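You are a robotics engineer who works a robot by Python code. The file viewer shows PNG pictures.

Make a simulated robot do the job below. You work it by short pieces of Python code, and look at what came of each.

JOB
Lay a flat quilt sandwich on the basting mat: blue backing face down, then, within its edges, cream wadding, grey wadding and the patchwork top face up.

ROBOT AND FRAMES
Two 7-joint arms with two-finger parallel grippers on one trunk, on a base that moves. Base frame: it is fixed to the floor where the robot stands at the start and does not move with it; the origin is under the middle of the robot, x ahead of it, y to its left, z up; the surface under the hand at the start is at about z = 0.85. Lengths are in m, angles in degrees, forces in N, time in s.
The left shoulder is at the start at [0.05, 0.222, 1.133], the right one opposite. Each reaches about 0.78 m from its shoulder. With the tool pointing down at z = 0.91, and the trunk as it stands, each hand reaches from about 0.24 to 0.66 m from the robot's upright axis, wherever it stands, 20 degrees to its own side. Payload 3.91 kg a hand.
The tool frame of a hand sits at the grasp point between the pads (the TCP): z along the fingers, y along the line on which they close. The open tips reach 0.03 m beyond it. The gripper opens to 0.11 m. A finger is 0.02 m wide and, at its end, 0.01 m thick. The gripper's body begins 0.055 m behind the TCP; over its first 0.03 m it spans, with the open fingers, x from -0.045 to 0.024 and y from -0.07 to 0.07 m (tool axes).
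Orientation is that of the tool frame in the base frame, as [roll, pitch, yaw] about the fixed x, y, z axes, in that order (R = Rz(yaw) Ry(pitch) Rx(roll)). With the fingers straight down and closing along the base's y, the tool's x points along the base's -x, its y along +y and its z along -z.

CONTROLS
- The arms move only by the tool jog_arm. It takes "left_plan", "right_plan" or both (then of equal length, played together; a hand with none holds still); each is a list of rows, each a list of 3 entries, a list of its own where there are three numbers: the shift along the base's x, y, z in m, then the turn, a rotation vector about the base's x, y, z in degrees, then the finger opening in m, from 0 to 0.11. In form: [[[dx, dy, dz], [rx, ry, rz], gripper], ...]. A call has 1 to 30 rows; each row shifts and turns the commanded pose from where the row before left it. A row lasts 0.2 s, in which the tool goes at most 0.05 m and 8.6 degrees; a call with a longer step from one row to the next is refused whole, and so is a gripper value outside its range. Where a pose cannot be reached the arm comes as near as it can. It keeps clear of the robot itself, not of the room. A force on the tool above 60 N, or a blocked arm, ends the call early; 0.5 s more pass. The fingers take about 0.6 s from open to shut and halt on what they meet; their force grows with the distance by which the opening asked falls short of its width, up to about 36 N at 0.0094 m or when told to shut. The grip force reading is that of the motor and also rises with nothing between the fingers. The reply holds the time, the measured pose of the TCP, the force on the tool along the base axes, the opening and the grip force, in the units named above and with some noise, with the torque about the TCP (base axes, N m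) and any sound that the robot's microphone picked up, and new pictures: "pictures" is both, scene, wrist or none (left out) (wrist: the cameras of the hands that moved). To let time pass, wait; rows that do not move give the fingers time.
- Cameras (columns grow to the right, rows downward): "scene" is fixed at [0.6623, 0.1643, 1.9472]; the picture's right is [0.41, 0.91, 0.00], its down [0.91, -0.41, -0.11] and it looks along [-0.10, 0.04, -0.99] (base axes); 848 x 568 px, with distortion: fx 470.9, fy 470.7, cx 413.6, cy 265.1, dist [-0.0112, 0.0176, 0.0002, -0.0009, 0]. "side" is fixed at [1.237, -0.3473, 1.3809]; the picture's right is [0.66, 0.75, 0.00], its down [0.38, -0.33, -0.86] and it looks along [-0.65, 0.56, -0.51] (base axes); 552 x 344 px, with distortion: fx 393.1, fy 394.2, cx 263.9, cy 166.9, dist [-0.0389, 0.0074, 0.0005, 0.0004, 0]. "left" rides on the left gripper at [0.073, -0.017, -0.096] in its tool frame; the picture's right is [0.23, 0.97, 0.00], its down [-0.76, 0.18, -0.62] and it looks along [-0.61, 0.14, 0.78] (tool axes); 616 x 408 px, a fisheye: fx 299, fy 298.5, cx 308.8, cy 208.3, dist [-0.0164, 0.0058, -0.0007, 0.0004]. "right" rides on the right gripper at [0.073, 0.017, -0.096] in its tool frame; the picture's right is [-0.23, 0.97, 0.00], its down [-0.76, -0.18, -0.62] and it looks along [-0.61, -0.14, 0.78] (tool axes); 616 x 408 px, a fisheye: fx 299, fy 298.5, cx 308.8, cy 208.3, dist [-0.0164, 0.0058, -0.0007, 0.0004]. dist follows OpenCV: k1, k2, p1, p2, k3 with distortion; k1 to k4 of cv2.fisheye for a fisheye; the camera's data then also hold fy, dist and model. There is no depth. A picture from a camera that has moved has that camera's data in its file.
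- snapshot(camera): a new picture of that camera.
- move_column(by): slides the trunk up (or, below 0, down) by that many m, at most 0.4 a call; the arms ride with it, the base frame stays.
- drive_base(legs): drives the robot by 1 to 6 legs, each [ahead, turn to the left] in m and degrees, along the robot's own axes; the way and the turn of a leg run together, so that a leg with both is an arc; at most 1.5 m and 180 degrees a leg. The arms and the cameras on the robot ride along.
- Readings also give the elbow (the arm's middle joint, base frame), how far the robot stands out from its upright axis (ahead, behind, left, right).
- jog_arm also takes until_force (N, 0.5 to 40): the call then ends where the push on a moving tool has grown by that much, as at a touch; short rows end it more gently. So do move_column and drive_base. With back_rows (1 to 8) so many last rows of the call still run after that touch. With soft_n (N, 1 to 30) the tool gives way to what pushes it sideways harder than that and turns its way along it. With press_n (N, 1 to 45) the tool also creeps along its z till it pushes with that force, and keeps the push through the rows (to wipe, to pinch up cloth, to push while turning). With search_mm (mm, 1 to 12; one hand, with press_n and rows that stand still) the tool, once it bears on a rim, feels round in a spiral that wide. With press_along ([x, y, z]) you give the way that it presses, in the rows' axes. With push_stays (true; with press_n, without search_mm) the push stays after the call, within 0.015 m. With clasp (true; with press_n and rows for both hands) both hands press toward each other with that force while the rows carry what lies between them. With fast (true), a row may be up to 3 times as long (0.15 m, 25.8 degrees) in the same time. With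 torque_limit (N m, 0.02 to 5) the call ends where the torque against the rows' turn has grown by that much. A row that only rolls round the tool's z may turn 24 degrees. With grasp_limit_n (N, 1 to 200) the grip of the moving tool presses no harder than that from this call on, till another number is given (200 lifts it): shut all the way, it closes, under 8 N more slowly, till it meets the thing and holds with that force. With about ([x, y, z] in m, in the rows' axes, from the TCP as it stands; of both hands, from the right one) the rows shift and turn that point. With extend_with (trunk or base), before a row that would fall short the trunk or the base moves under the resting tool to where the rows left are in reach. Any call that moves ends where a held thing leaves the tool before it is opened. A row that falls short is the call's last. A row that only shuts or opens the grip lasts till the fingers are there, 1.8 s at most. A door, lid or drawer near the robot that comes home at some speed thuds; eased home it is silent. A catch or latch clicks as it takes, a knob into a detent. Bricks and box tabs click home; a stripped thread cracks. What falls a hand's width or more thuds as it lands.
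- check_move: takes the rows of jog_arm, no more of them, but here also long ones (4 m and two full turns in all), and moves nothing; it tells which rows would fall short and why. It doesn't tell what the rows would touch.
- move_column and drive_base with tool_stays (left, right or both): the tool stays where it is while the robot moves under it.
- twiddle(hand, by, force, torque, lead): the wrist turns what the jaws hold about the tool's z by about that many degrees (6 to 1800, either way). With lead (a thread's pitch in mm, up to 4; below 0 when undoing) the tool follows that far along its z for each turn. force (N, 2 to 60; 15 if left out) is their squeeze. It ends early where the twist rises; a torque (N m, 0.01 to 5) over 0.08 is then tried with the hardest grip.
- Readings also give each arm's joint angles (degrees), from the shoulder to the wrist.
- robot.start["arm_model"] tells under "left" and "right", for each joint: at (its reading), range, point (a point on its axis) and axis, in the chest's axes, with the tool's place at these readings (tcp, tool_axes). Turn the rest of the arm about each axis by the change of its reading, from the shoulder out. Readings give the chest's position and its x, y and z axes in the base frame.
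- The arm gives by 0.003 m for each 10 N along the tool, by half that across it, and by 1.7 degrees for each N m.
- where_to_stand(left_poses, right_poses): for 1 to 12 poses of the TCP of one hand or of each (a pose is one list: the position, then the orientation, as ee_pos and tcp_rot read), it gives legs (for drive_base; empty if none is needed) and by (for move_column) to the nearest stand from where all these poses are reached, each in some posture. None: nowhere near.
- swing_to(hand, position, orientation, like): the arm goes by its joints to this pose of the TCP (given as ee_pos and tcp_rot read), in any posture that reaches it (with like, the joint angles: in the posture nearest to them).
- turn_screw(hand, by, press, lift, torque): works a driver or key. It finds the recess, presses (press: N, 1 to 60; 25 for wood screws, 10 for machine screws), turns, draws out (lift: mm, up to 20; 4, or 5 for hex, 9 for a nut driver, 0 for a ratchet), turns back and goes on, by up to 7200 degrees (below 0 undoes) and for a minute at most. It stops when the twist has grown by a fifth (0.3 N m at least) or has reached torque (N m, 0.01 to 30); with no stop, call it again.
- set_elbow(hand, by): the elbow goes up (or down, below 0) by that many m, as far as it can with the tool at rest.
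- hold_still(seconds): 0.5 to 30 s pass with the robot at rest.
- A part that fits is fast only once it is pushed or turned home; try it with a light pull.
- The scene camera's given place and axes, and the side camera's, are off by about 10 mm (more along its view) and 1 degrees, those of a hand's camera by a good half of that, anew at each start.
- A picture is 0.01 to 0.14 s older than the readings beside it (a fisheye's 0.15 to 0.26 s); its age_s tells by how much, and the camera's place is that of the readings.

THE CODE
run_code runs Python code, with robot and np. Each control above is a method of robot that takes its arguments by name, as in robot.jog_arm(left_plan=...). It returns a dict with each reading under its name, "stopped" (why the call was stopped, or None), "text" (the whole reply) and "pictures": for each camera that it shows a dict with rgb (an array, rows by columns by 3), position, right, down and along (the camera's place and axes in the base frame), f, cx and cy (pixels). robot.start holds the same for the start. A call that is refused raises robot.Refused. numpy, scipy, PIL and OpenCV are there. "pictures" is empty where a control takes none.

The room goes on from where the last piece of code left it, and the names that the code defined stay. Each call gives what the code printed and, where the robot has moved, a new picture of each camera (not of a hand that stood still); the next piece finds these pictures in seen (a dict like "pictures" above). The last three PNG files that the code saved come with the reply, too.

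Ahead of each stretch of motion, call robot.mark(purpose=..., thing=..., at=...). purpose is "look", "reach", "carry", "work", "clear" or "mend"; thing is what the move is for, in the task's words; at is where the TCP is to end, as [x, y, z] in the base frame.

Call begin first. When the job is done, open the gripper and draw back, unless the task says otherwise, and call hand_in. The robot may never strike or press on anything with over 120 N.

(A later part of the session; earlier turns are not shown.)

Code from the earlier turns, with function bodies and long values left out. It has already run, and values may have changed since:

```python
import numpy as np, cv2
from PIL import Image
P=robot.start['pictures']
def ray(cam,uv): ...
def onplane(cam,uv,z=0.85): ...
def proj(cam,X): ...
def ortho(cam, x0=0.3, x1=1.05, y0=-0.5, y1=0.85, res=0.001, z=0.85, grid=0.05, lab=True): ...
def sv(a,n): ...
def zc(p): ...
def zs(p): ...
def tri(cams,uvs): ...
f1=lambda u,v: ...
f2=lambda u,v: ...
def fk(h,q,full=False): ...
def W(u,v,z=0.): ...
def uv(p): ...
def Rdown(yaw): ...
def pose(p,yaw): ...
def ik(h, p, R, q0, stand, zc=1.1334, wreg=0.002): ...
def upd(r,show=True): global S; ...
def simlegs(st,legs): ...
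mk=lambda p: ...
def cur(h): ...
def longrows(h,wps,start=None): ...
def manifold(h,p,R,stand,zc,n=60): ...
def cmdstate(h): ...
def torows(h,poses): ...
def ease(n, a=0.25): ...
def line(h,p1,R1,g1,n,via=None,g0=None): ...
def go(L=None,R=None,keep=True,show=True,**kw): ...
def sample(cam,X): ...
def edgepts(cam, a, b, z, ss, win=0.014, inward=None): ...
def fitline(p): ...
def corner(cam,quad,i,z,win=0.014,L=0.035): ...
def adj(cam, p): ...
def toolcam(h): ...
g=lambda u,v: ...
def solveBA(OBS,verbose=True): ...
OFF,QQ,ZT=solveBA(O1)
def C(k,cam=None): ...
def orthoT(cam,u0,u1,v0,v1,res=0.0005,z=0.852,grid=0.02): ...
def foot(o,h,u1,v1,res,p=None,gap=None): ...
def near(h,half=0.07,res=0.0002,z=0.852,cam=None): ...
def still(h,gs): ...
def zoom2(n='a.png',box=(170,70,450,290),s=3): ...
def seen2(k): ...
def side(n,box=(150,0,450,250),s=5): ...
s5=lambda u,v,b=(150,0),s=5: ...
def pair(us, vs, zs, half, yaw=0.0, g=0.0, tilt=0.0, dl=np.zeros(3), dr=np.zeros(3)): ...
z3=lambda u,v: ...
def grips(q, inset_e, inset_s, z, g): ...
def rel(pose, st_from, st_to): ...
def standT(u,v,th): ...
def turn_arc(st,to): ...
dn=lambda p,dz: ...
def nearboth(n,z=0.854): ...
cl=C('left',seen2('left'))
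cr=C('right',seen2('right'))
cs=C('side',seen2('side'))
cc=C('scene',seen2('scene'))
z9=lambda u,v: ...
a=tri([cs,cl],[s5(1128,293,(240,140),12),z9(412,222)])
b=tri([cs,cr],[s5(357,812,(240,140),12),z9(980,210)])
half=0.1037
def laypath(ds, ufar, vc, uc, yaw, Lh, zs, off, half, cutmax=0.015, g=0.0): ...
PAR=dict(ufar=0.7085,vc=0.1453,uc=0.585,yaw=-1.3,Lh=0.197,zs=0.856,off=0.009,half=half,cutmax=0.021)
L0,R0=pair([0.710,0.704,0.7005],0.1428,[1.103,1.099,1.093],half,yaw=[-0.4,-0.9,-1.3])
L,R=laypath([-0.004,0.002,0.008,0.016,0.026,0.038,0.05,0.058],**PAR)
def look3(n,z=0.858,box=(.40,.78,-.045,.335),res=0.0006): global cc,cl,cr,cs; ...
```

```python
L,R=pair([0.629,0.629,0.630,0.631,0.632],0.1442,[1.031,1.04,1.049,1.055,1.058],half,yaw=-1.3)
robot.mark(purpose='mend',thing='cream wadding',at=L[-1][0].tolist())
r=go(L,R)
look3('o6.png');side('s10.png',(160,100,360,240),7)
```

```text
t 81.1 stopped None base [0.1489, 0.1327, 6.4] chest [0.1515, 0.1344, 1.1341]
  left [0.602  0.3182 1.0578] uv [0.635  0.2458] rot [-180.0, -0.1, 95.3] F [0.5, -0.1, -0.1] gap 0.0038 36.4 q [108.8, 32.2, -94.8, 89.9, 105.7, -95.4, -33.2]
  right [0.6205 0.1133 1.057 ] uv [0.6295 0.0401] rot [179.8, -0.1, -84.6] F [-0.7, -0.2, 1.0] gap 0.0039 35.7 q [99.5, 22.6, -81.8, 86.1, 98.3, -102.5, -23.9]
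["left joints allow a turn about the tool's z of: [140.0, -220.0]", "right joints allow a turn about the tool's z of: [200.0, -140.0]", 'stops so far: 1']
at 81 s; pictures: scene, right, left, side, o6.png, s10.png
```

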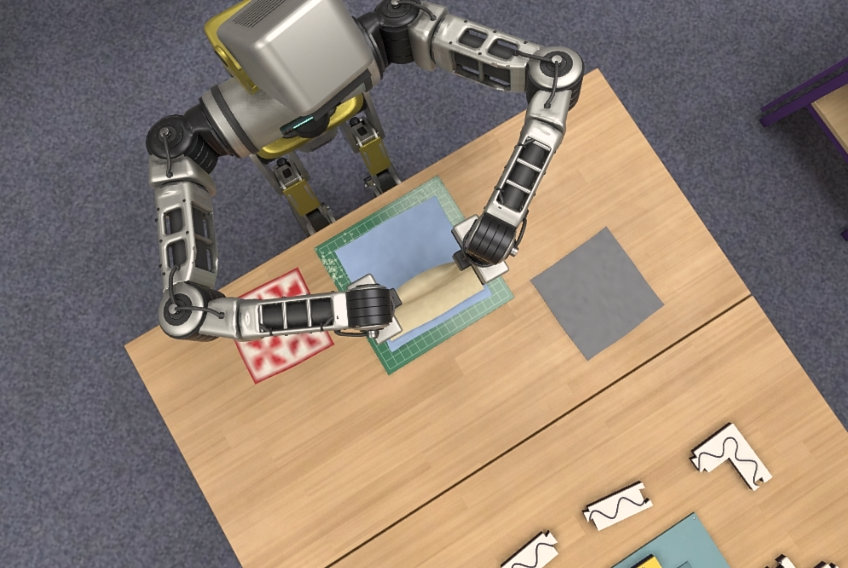

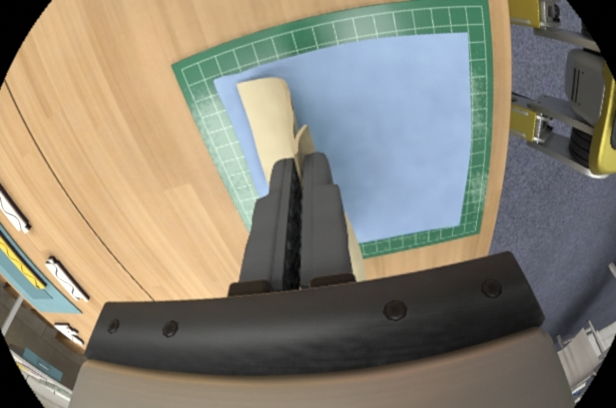

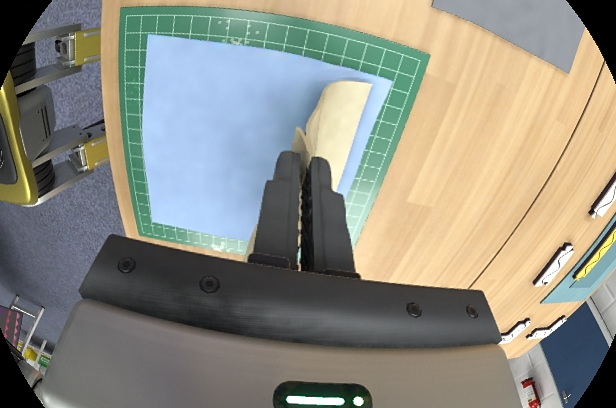

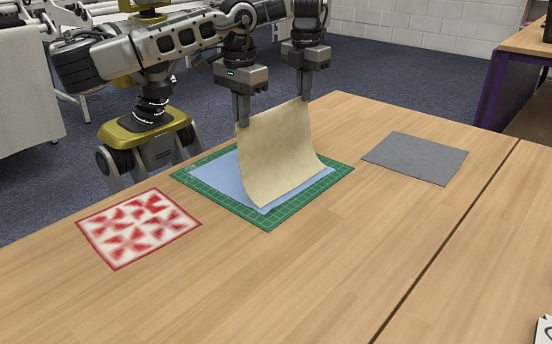

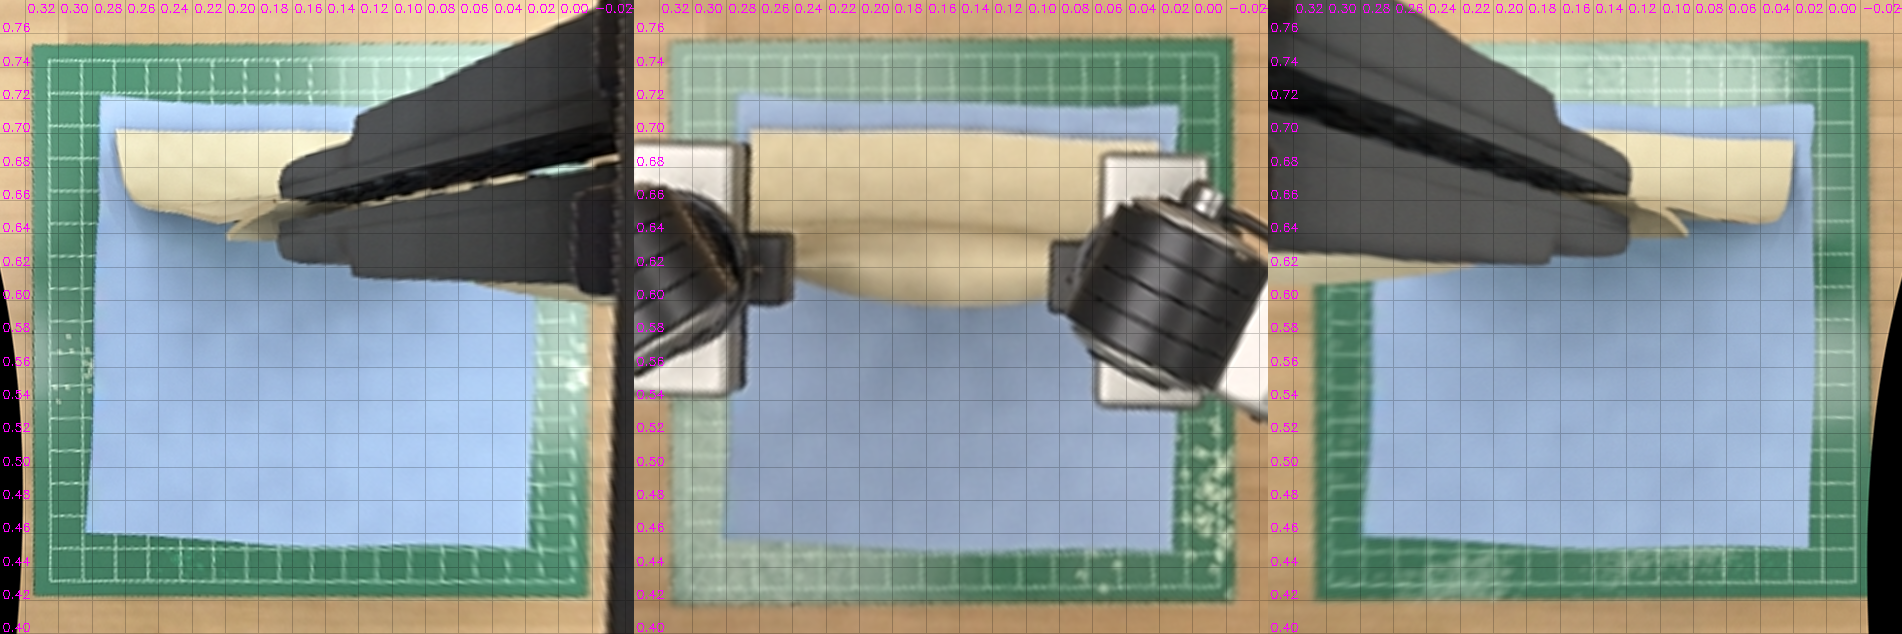

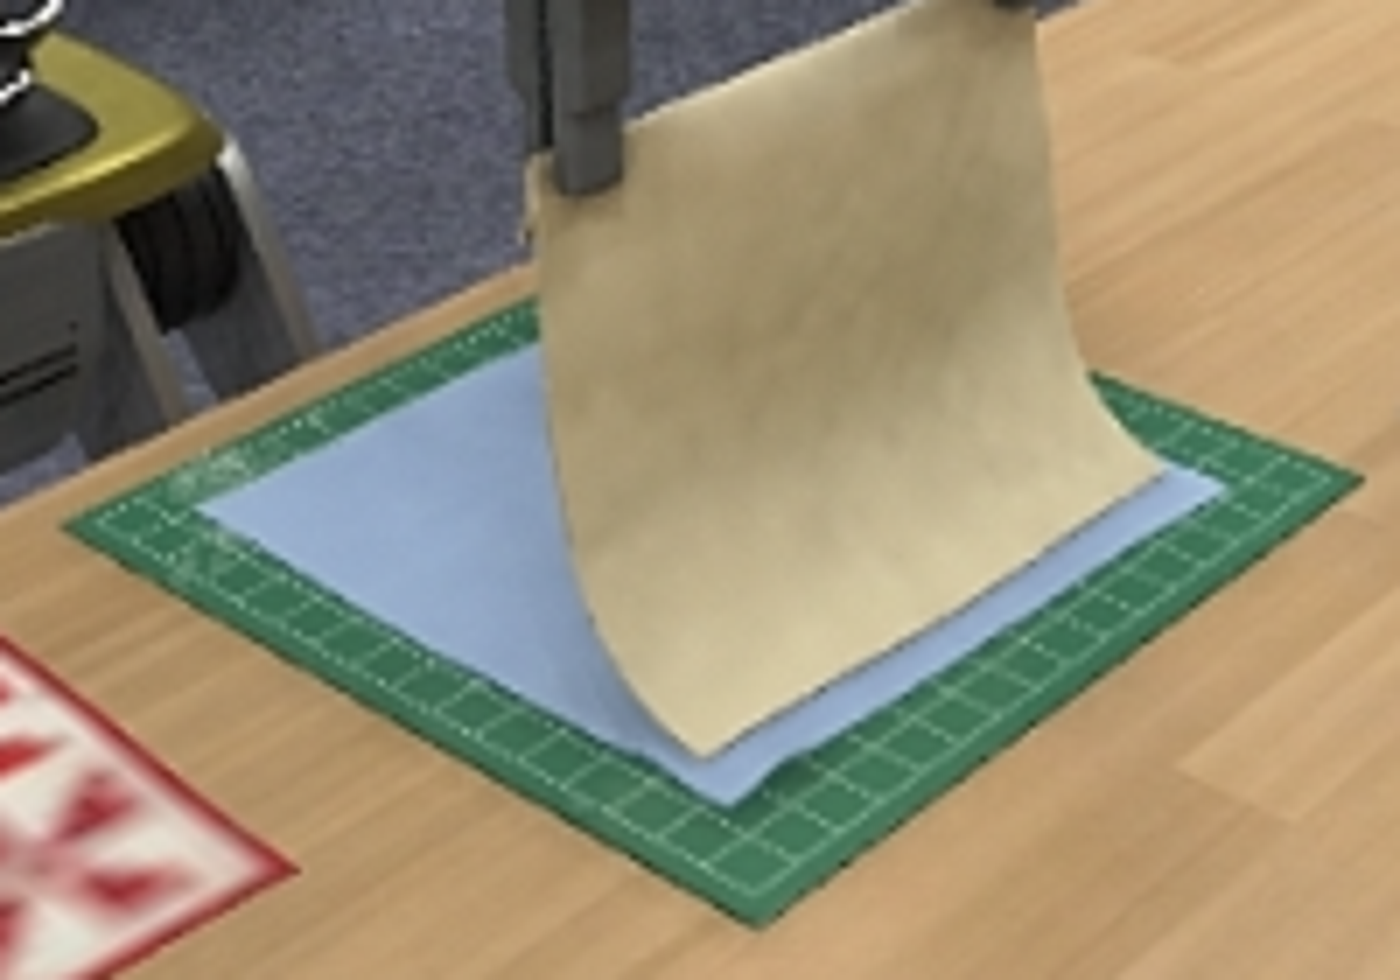

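```python
L,R=pair([0.637,0.645,0.653,0.659,0.661],0.1438,[1.059,1.06,1.06,1.06,1.06],half,yaw=-1.2)
r=go(L,R)
look3('o7.png',box=(.60,.78,-.045,.335));side('s11.png',(160,100,360,240),7)
```

```text
t 82.5 stopped None base [0.1489, 0.1327, 6.4] chest [0.1515, 0.1346, 1.1341]
  left [0.6308 0.3233 1.0594] uv [0.6642 0.2475] rot [-180.0, -0.1, 95.4] F [-0.1, 0.6, -0.1] gap 0.0038 36.2 q [107.6, 28.9, -94.7, 81.3, 104.5, -96.3, -38.4]
  right [0.6503 0.1164 1.0588] uv [0.6594 0.0397] rot [179.8, -0.1, -84.6] F [0.7, 0.5, 0.0] gap 0.0039 35.9 q [99.4, 19.5, -82.1, 77.4, 96.6, -102.8, -29.6]
["left joints allow a turn about the tool's z of: [130.0, -230.0]", "right joints allow a turn about the tool's z of: [200.0, -140.0]", 'stops so far: 1']
at 83 s; pictures: scene, right, left, side, o7.png, s11.png
```

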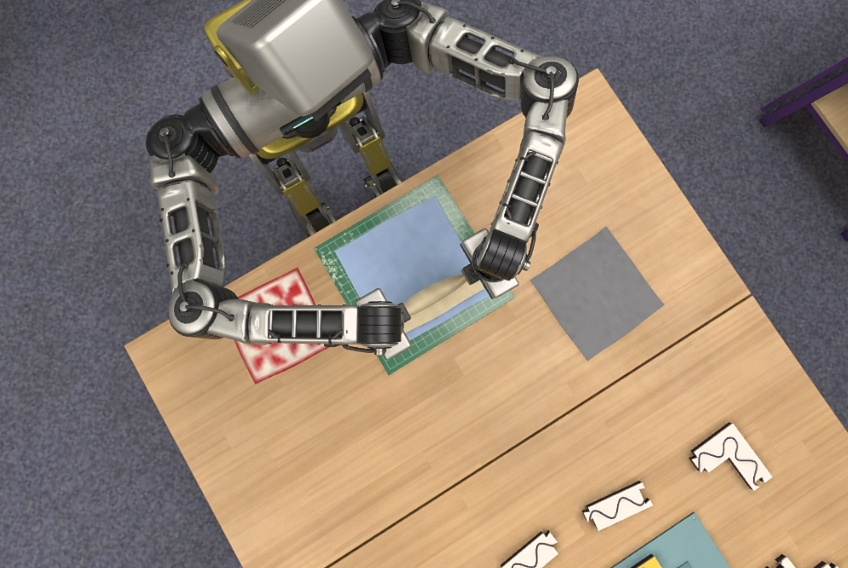

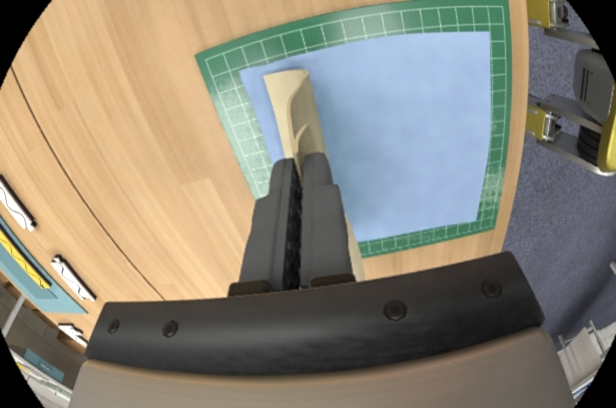

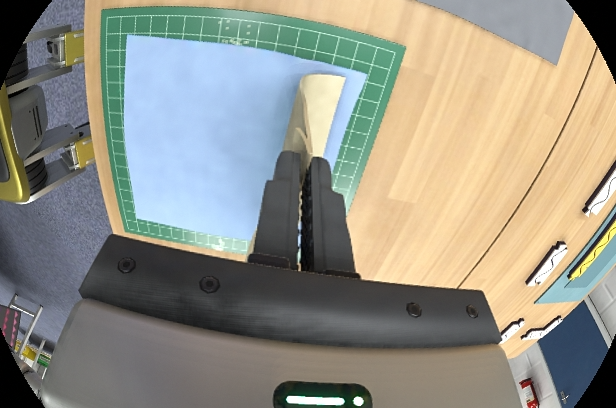

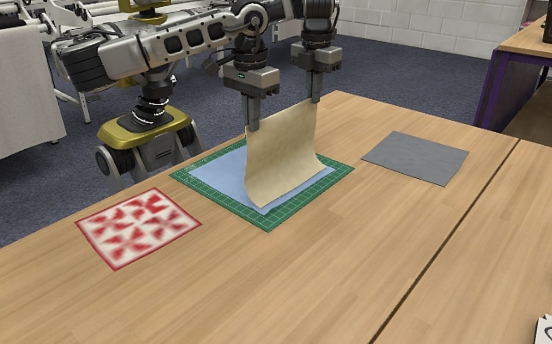

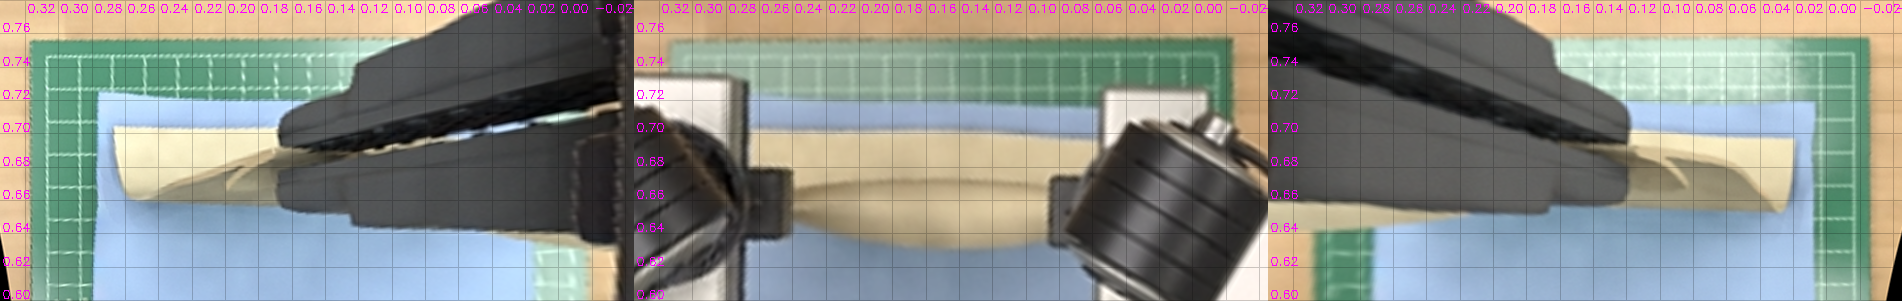

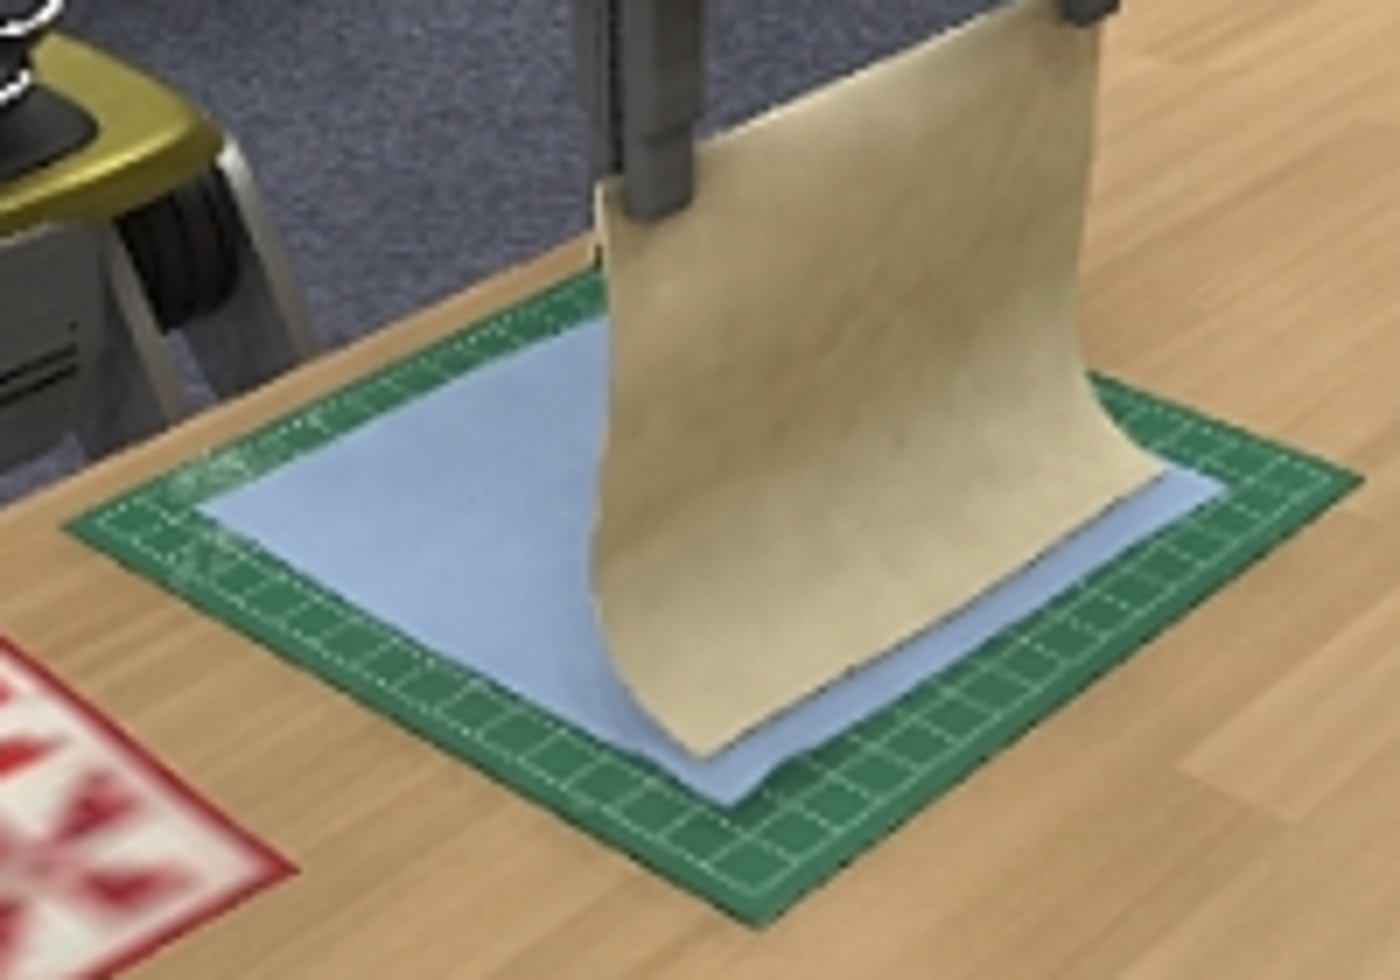

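```python
L,R=pair([0.666,0.672,0.677,0.678],0.1435,[1.06,1.061,1.061,1.061],half,yaw=-1.1)
r=go(L,R)
look3('o8.png',box=(.60,.78,-.045,.335));side('s12.png',(160,100,360,240),7)
```

```text
t 83.8 stopped None base [0.1489, 0.1327, 6.4] chest [0.1514, 0.134, 1.1331]
  left [0.6458 0.3224 1.0612] uv [0.679  0.2449] rot [-180.0, -0.1, 95.3] F [0.9, 0.0, -0.4] gap 0.0038 35.9 q [107.1, 26.4, -94.6, 75.9, 104.0, -96.8, -41.3]
  right [0.6662 0.1185 1.0602] uv [0.6755 0.04  ] rot [179.9, -0.1, -84.2] F [0.2, 0.3, 0.2] gap 0.0039 35.9 q [100.6, 17.4, -83.9, 71.4, 96.8, -102.1, -34.0]
["left joints allow a turn about the tool's z of: [130.0, -220.0]", "right joints allow a turn about the tool's z of: [210.0, -130.0]", 'stops so far: 1']
at 84 s; pictures: scene, right, left, side, o8.png, s12.png
```

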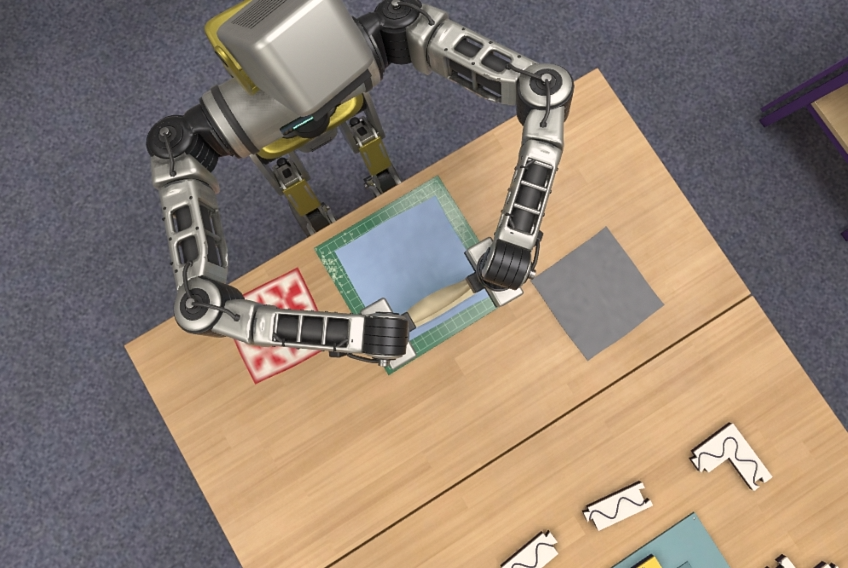

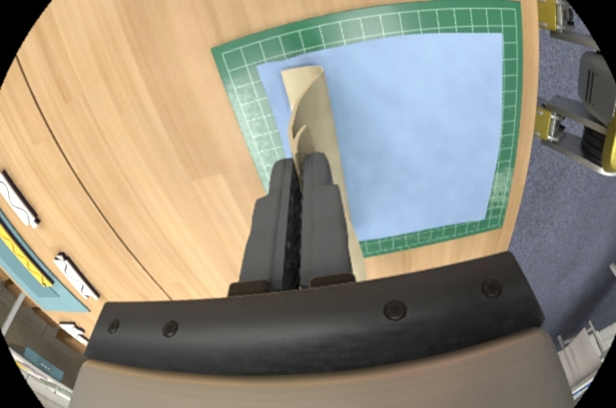

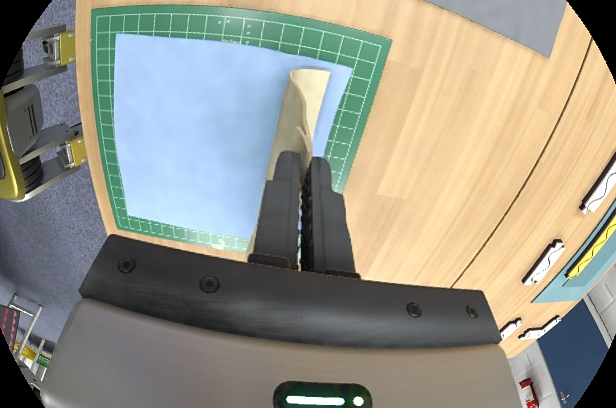

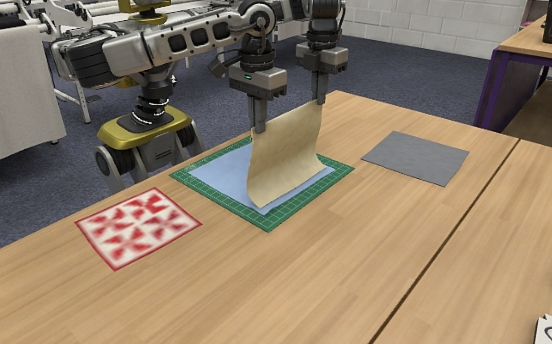

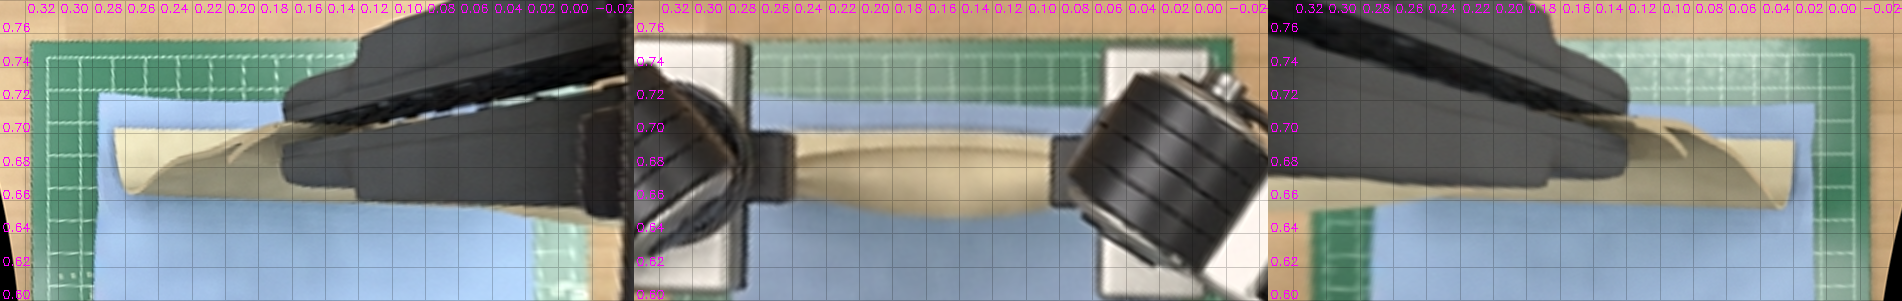

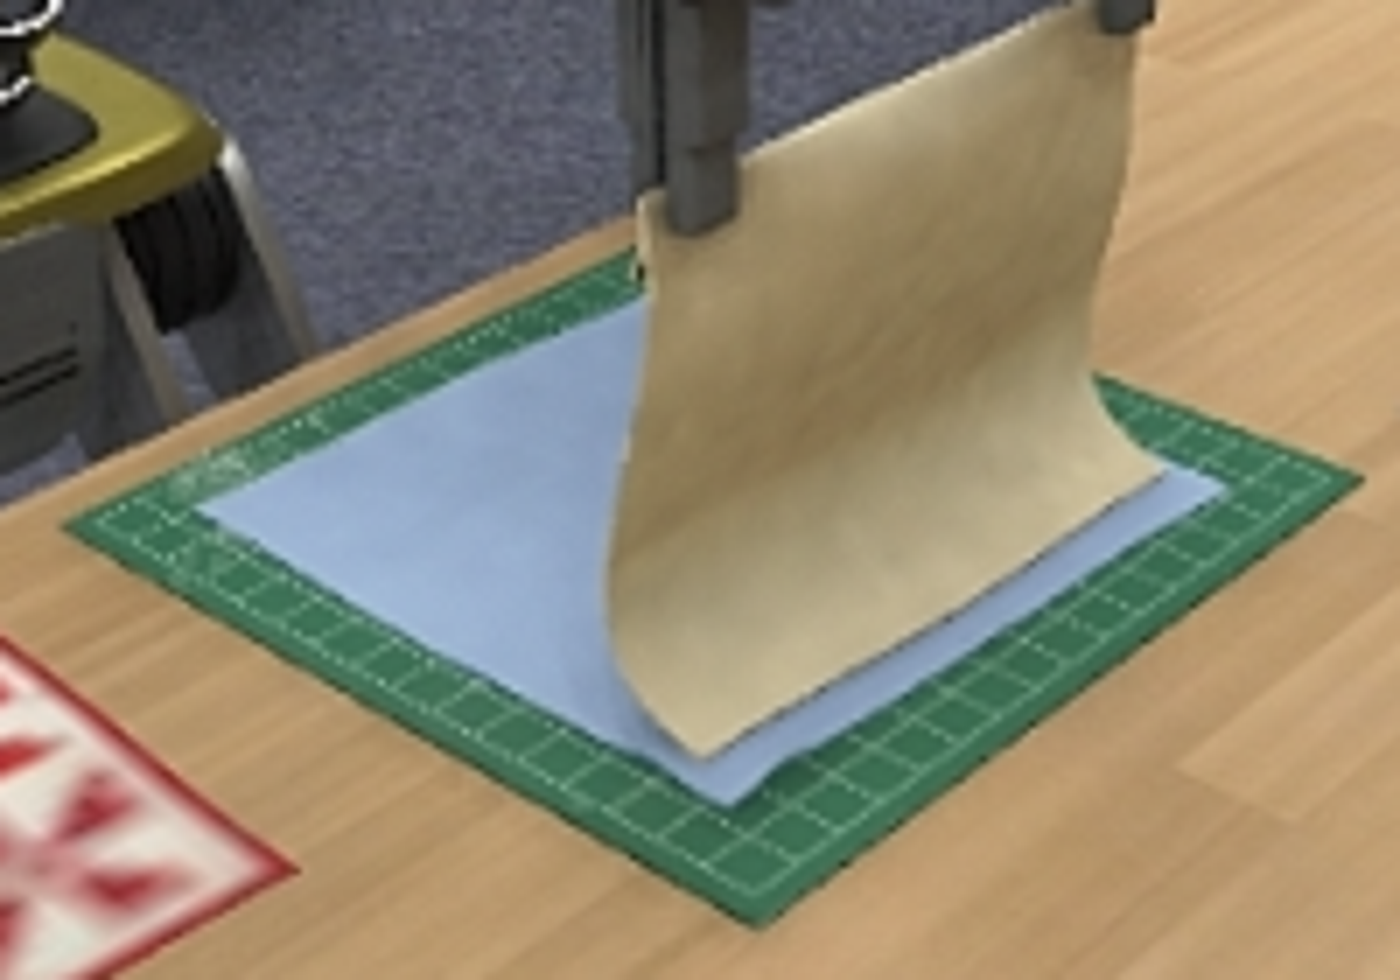

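```python
from scipy.integrate import solve_bvp
def dragcurve(L,lg,mu,Ns):
    s=np.linspace(0,L,80);y=np.zeros((2,80));out=[]
    for N in Ns:
        f=lambda s,y:np.vstack([y[1],(((L-s)-N)*np.sin(y[0])-mu*N*np.cos(y[0]))/lg**3])
        so=solve_bvp(f,lambda a,b:np.array([a[0],b[1]]),s,y,tol=1e-4,max_nodes=5000);y=so.sol(s);th=y[0]
        out.append((L-np.trapezoid(np.cos(th),s),np.trapezoid(np.sin(th),s),np.degrees(th[-1])))
        if th[-1]>np.pi/2: break
    return np.array(out)
for lg in (0.016,0.022,0.028):
    for mu in (0.7,1.1):
        o=dragcurve(0.197,lg,mu,np.linspace(0.0005,0.07,70))
        ds=[0.0005,0.001,0.002,0.004,0.008,0.016,0.025]
        print(lg,mu,np.interp(ds,o[:,0],o[:,1]).round(3),np.interp(ds,o[:,0],o[:,2]).round(0),o[-1].round(3))
```

```text
0.016 0.7 [0.009 0.013 0.018 0.024 0.034 0.046 0.056] [12. 17. 25. 35. 50. 72. 89.] [ 0.027  0.057 92.537]
0.016 1.1 [0.009 0.013 0.018 0.025 0.035 0.049 0.061] [12. 17. 24. 34. 49. 69. 85.] [ 0.031  0.067 93.001]
0.022 0.7 [0.01  0.014 0.02  0.027 0.037 0.051 0.062] [10. 15. 21. 30. 43. 61. 77.] [ 0.037  0.074 93.183]
0.022 1.1 [0.01  0.014 0.02  0.028 0.039 0.054 0.066] [10. 14. 21. 29. 42. 59. 74.] [ 0.04   0.083 91.809]
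0.028 0.7 [0.011 0.015 0.021 0.029 0.04  0.055 0.067] [ 9. 13. 19. 27. 38. 54. 68.] [ 0.045  0.086 90.82 ]
0.028 1.1 [0.011 0.015 0.021 0.03  0.042 0.057 0.071] [ 9. 13. 18. 26. 37. 53. 66.] [ 0.05   0.096 91.107]
at 84 s; pictures: none, as the robot has not moved
```

```python
L,R=pair([0.681,0.688,0.696,0.702,0.704],0.1428,[1.067,1.077,1.086,1.090,1.091],half,yaw=-1.2)
r=go(L,R)
r=upd(robot.hold_still(seconds=0.6),False)
look3('o9.png',box=(.60,.78,-.045,.335))
a=np.hstack([c['rgb'][30:190,250:370] for c in (cl,cr)]);Image.fromarray(a).resize((1440,960),Image.BICUBIC).save('z10.png')
Image.fromarray(cs['rgb']).crop((240,140,360,230)).resize((1440,1080),Image.BICUBIC).save('s13.png')
```

```text
t 85.2 stopped None base [0.1489, 0.1327, 6.4] chest [0.1521, 0.1342, 1.1335]
  left [0.6719 0.3263 1.0922] uv [0.7054 0.2457] rot [-180.0, 0.0, 95.4] F [0.0, -0.7, 0.2] gap 0.0038 36.0 q [109.6, 21.0, -95.0, 63.4, 105.4, -100.1, -48.0]
  right [0.6927 0.1192 1.0891] uv [0.7019 0.0376] rot [-179.9, -0.3, -84.5] F [0.2, 0.6, -1.2] gap 0.0039 36.1 q [103.4, 12.6, -83.2, 59.3, 96.3, -105.1, -40.9]
["left joints allow a turn about the tool's z of: [120.0, -230.0]", "right joints allow a turn about the tool's z of: [210.0, -130.0]", 'stops so far: 1']
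at 86 s; pictures: scene, right, left, side, o9.png, z10.png, s13.png
```

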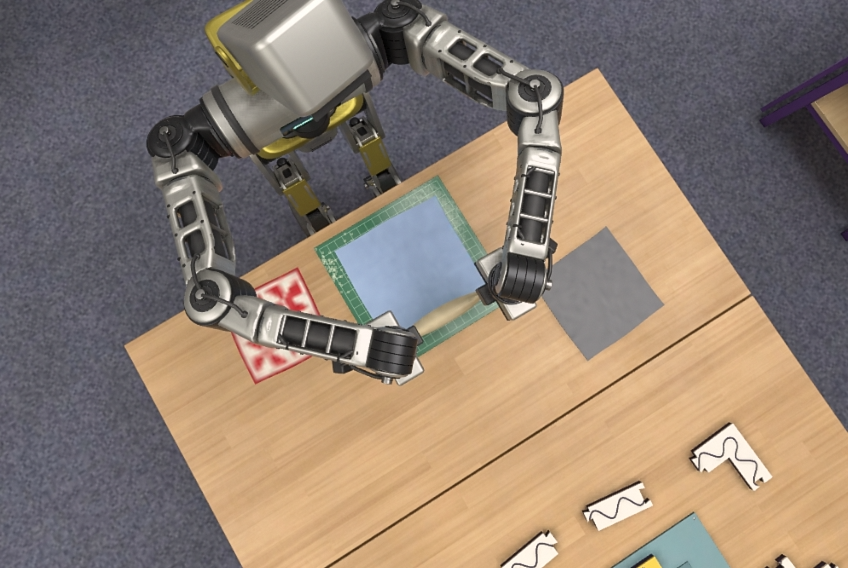

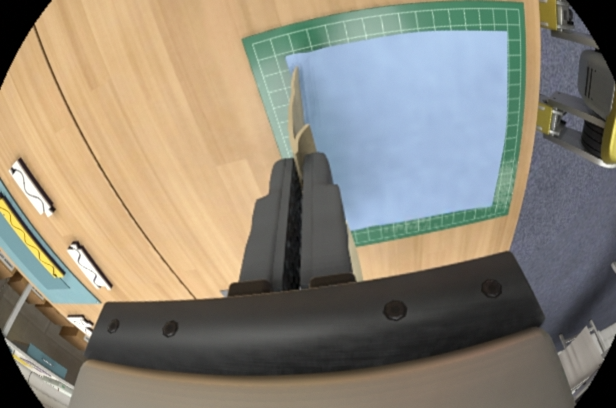

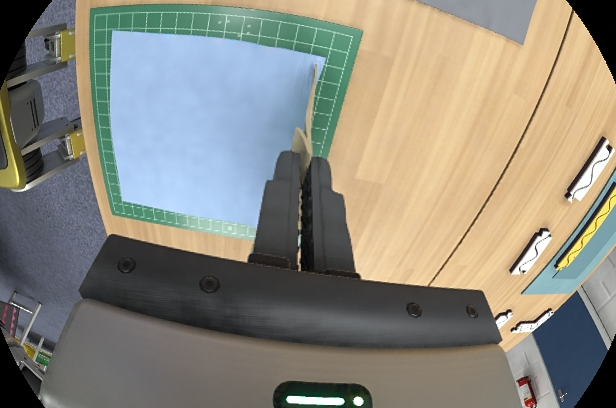

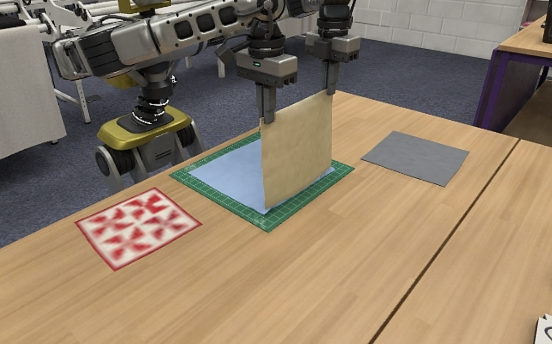

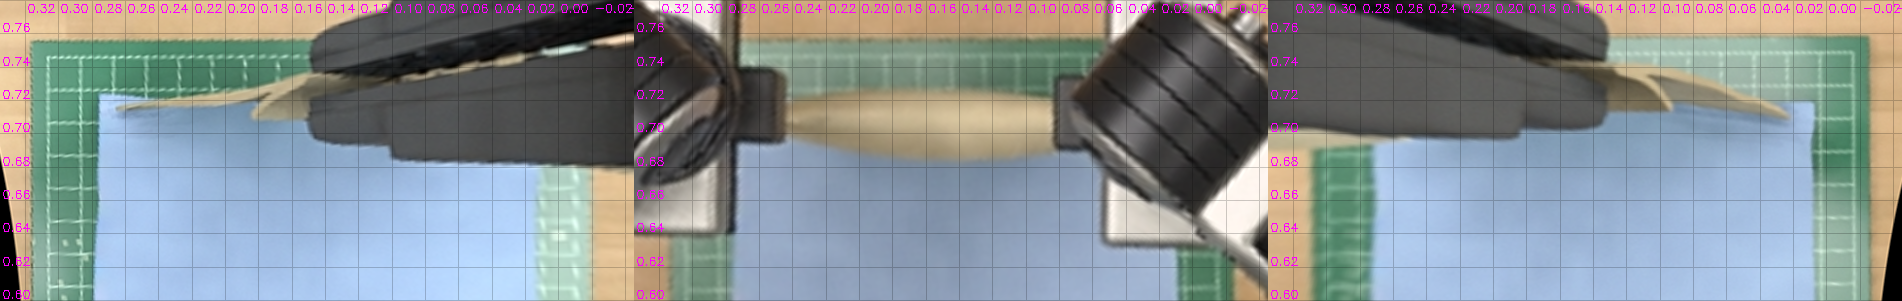

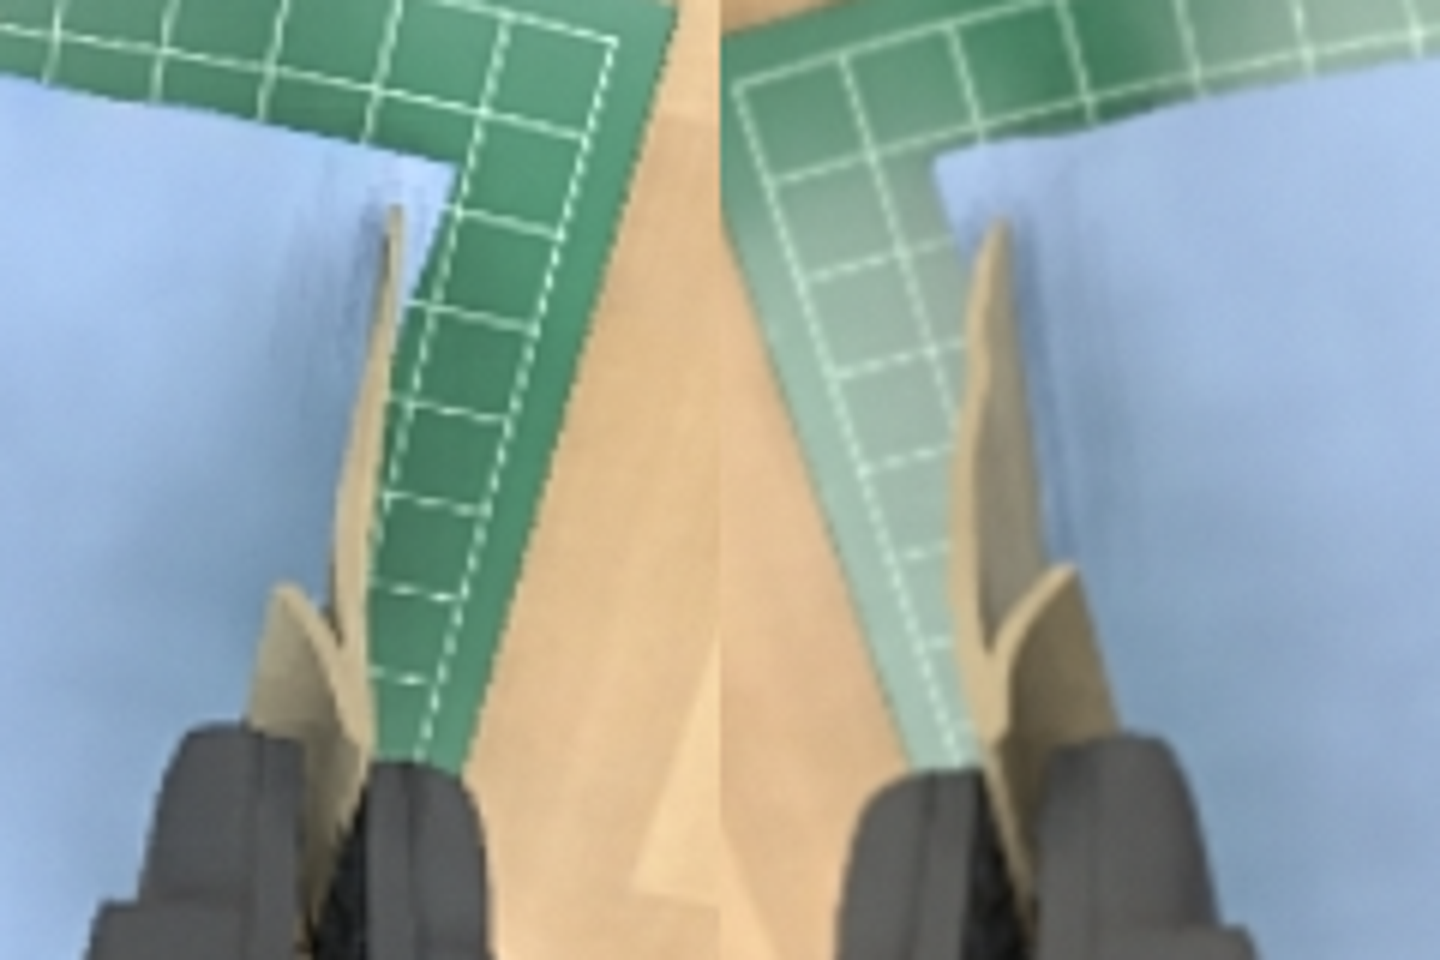

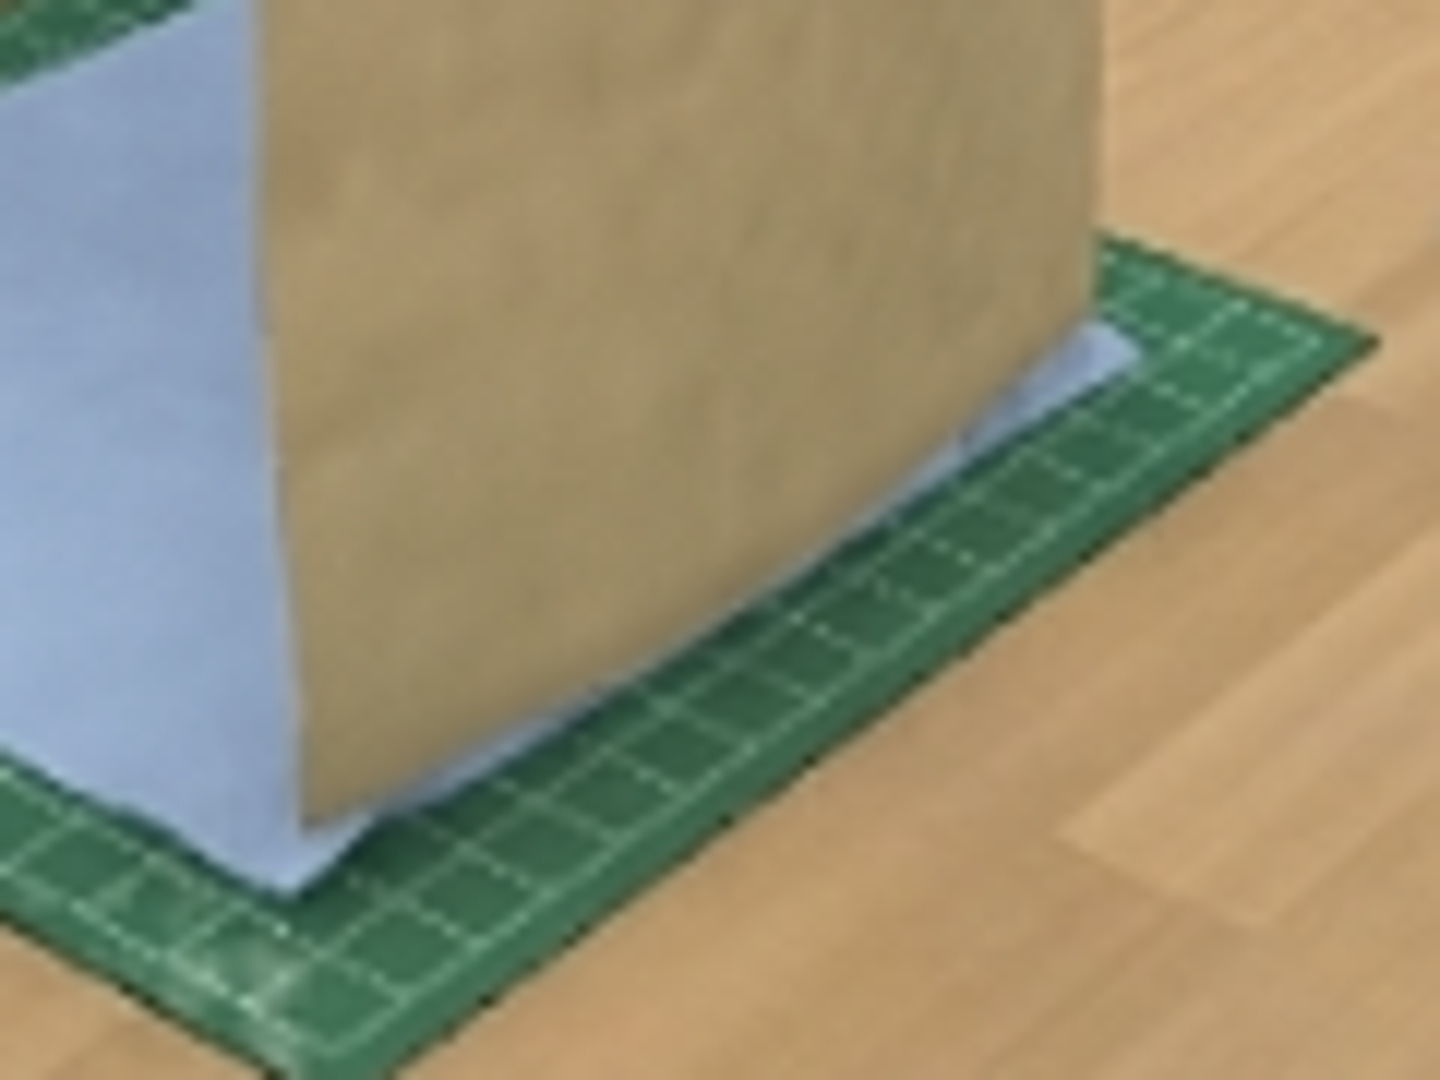

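```python
a=tri([cs,cl],[s5(1090,318,(240,140),12),z9(395,205)]);b=tri([cs,cr],[s5(303,833,(240,140),12),z9(1003,215)])
print(uv(a),a[2],uv(b),b[2],np.linalg.norm(a-b))
for z in (0.857,0.860,0.863):
    print(z,uv(onplane(cs,[s5(u,v,(240,140),12) for u,v in((480,745),(620,675),(760,592),(860,515),(960,430))],z)).round(4).tolist())
print('blue edge',uv(onplane(cs,[s5(u,v,(240,140),12) for u,v in((285,897),(480,760),(620,688),(760,603),(860,528),(960,465),(1143,357))],0.856)).round(4).tolist())
```

```text
[0.7136 0.2664] 0.8644673289385111 [0.7087 0.0207] 0.8632769759499429 0.24574913329814554
0.857 [[0.7095, 0.0695], [0.7148, 0.1048], [0.7175, 0.1453], [0.7156, 0.1809], [0.7118, 0.2209]]
0.86 [[0.7122, 0.0663], [0.7174, 0.1014], [0.7201, 0.1417], [0.7183, 0.177], [0.7145, 0.2168]]
0.863 [[0.7149, 0.0631], [0.7201, 0.098], [0.7228, 0.138], [0.7209, 0.1732], [0.7172, 0.2127]]
blue edge [[0.7126, 0.0117], [0.7117, 0.0669], [0.7166, 0.1025], [0.719, 0.1434], [0.7176, 0.1783], [0.7189, 0.2111], [0.723, 0.2723]]
at 86 s; pictures: none, as the robot has not moved
```

```python
L,R=pair([0.7015,0.7005,0.696,0.688,0.680,0.675],0.1432,[1.0895,1.0865,1.0848,1.0838,1.083,1.0825],half,yaw=-1.3)
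robot.mark(purpose='carry',thing='cream wadding',at=W(0.52,0.25,0.9).tolist())
r=go(L,R)
def edgelook(tag,z=0.857):
    look3('o%s.png'%tag,box=(.60,.78,-.045,.335),z=z)
    a=np.hstack([c['rgb'][30:190,230:390] for c in (cl,cr)]);Image.fromarray(a).resize((1600,800),Image.BICUBIC).save('z%s.png'%tag)
    Image.fromarray(cs['rgb']).crop((220,110,360,230)).resize((1260,1080),Image.BICUBIC).save('s%s.png'%tag)
edgelook('14')
```

```text
t 87.5 stopped None base [0.1489, 0.1327, 6.4] chest [0.1522, 0.1342, 1.1335]
  left [0.644  0.3226 1.0836] uv [0.6772 0.2453] rot [179.9, -0.1, 95.3] F [1.2, -0.3, 1.0] gap 0.0038 35.9 q [109.6, 26.0, -94.1, 74.7, 105.7, -99.1, -41.7]
  right [0.664  0.1156 1.0817] uv [0.673  0.0373] rot [179.9, -0.1, -84.4] F [-0.3, -0.4, 0.5] gap 0.0039 35.3 q [102.2, 17.1, -81.8, 70.7, 97.4, -105.0, -33.6]
["left joints allow a turn about the tool's z of: [130.0, -220.0]", "right joints allow a turn about the tool's z of: [210.0, -130.0]", 'stops so far: 1']
at 88 s; pictures: scene, right, left, side, o14.png, z14.png, s14.png
```

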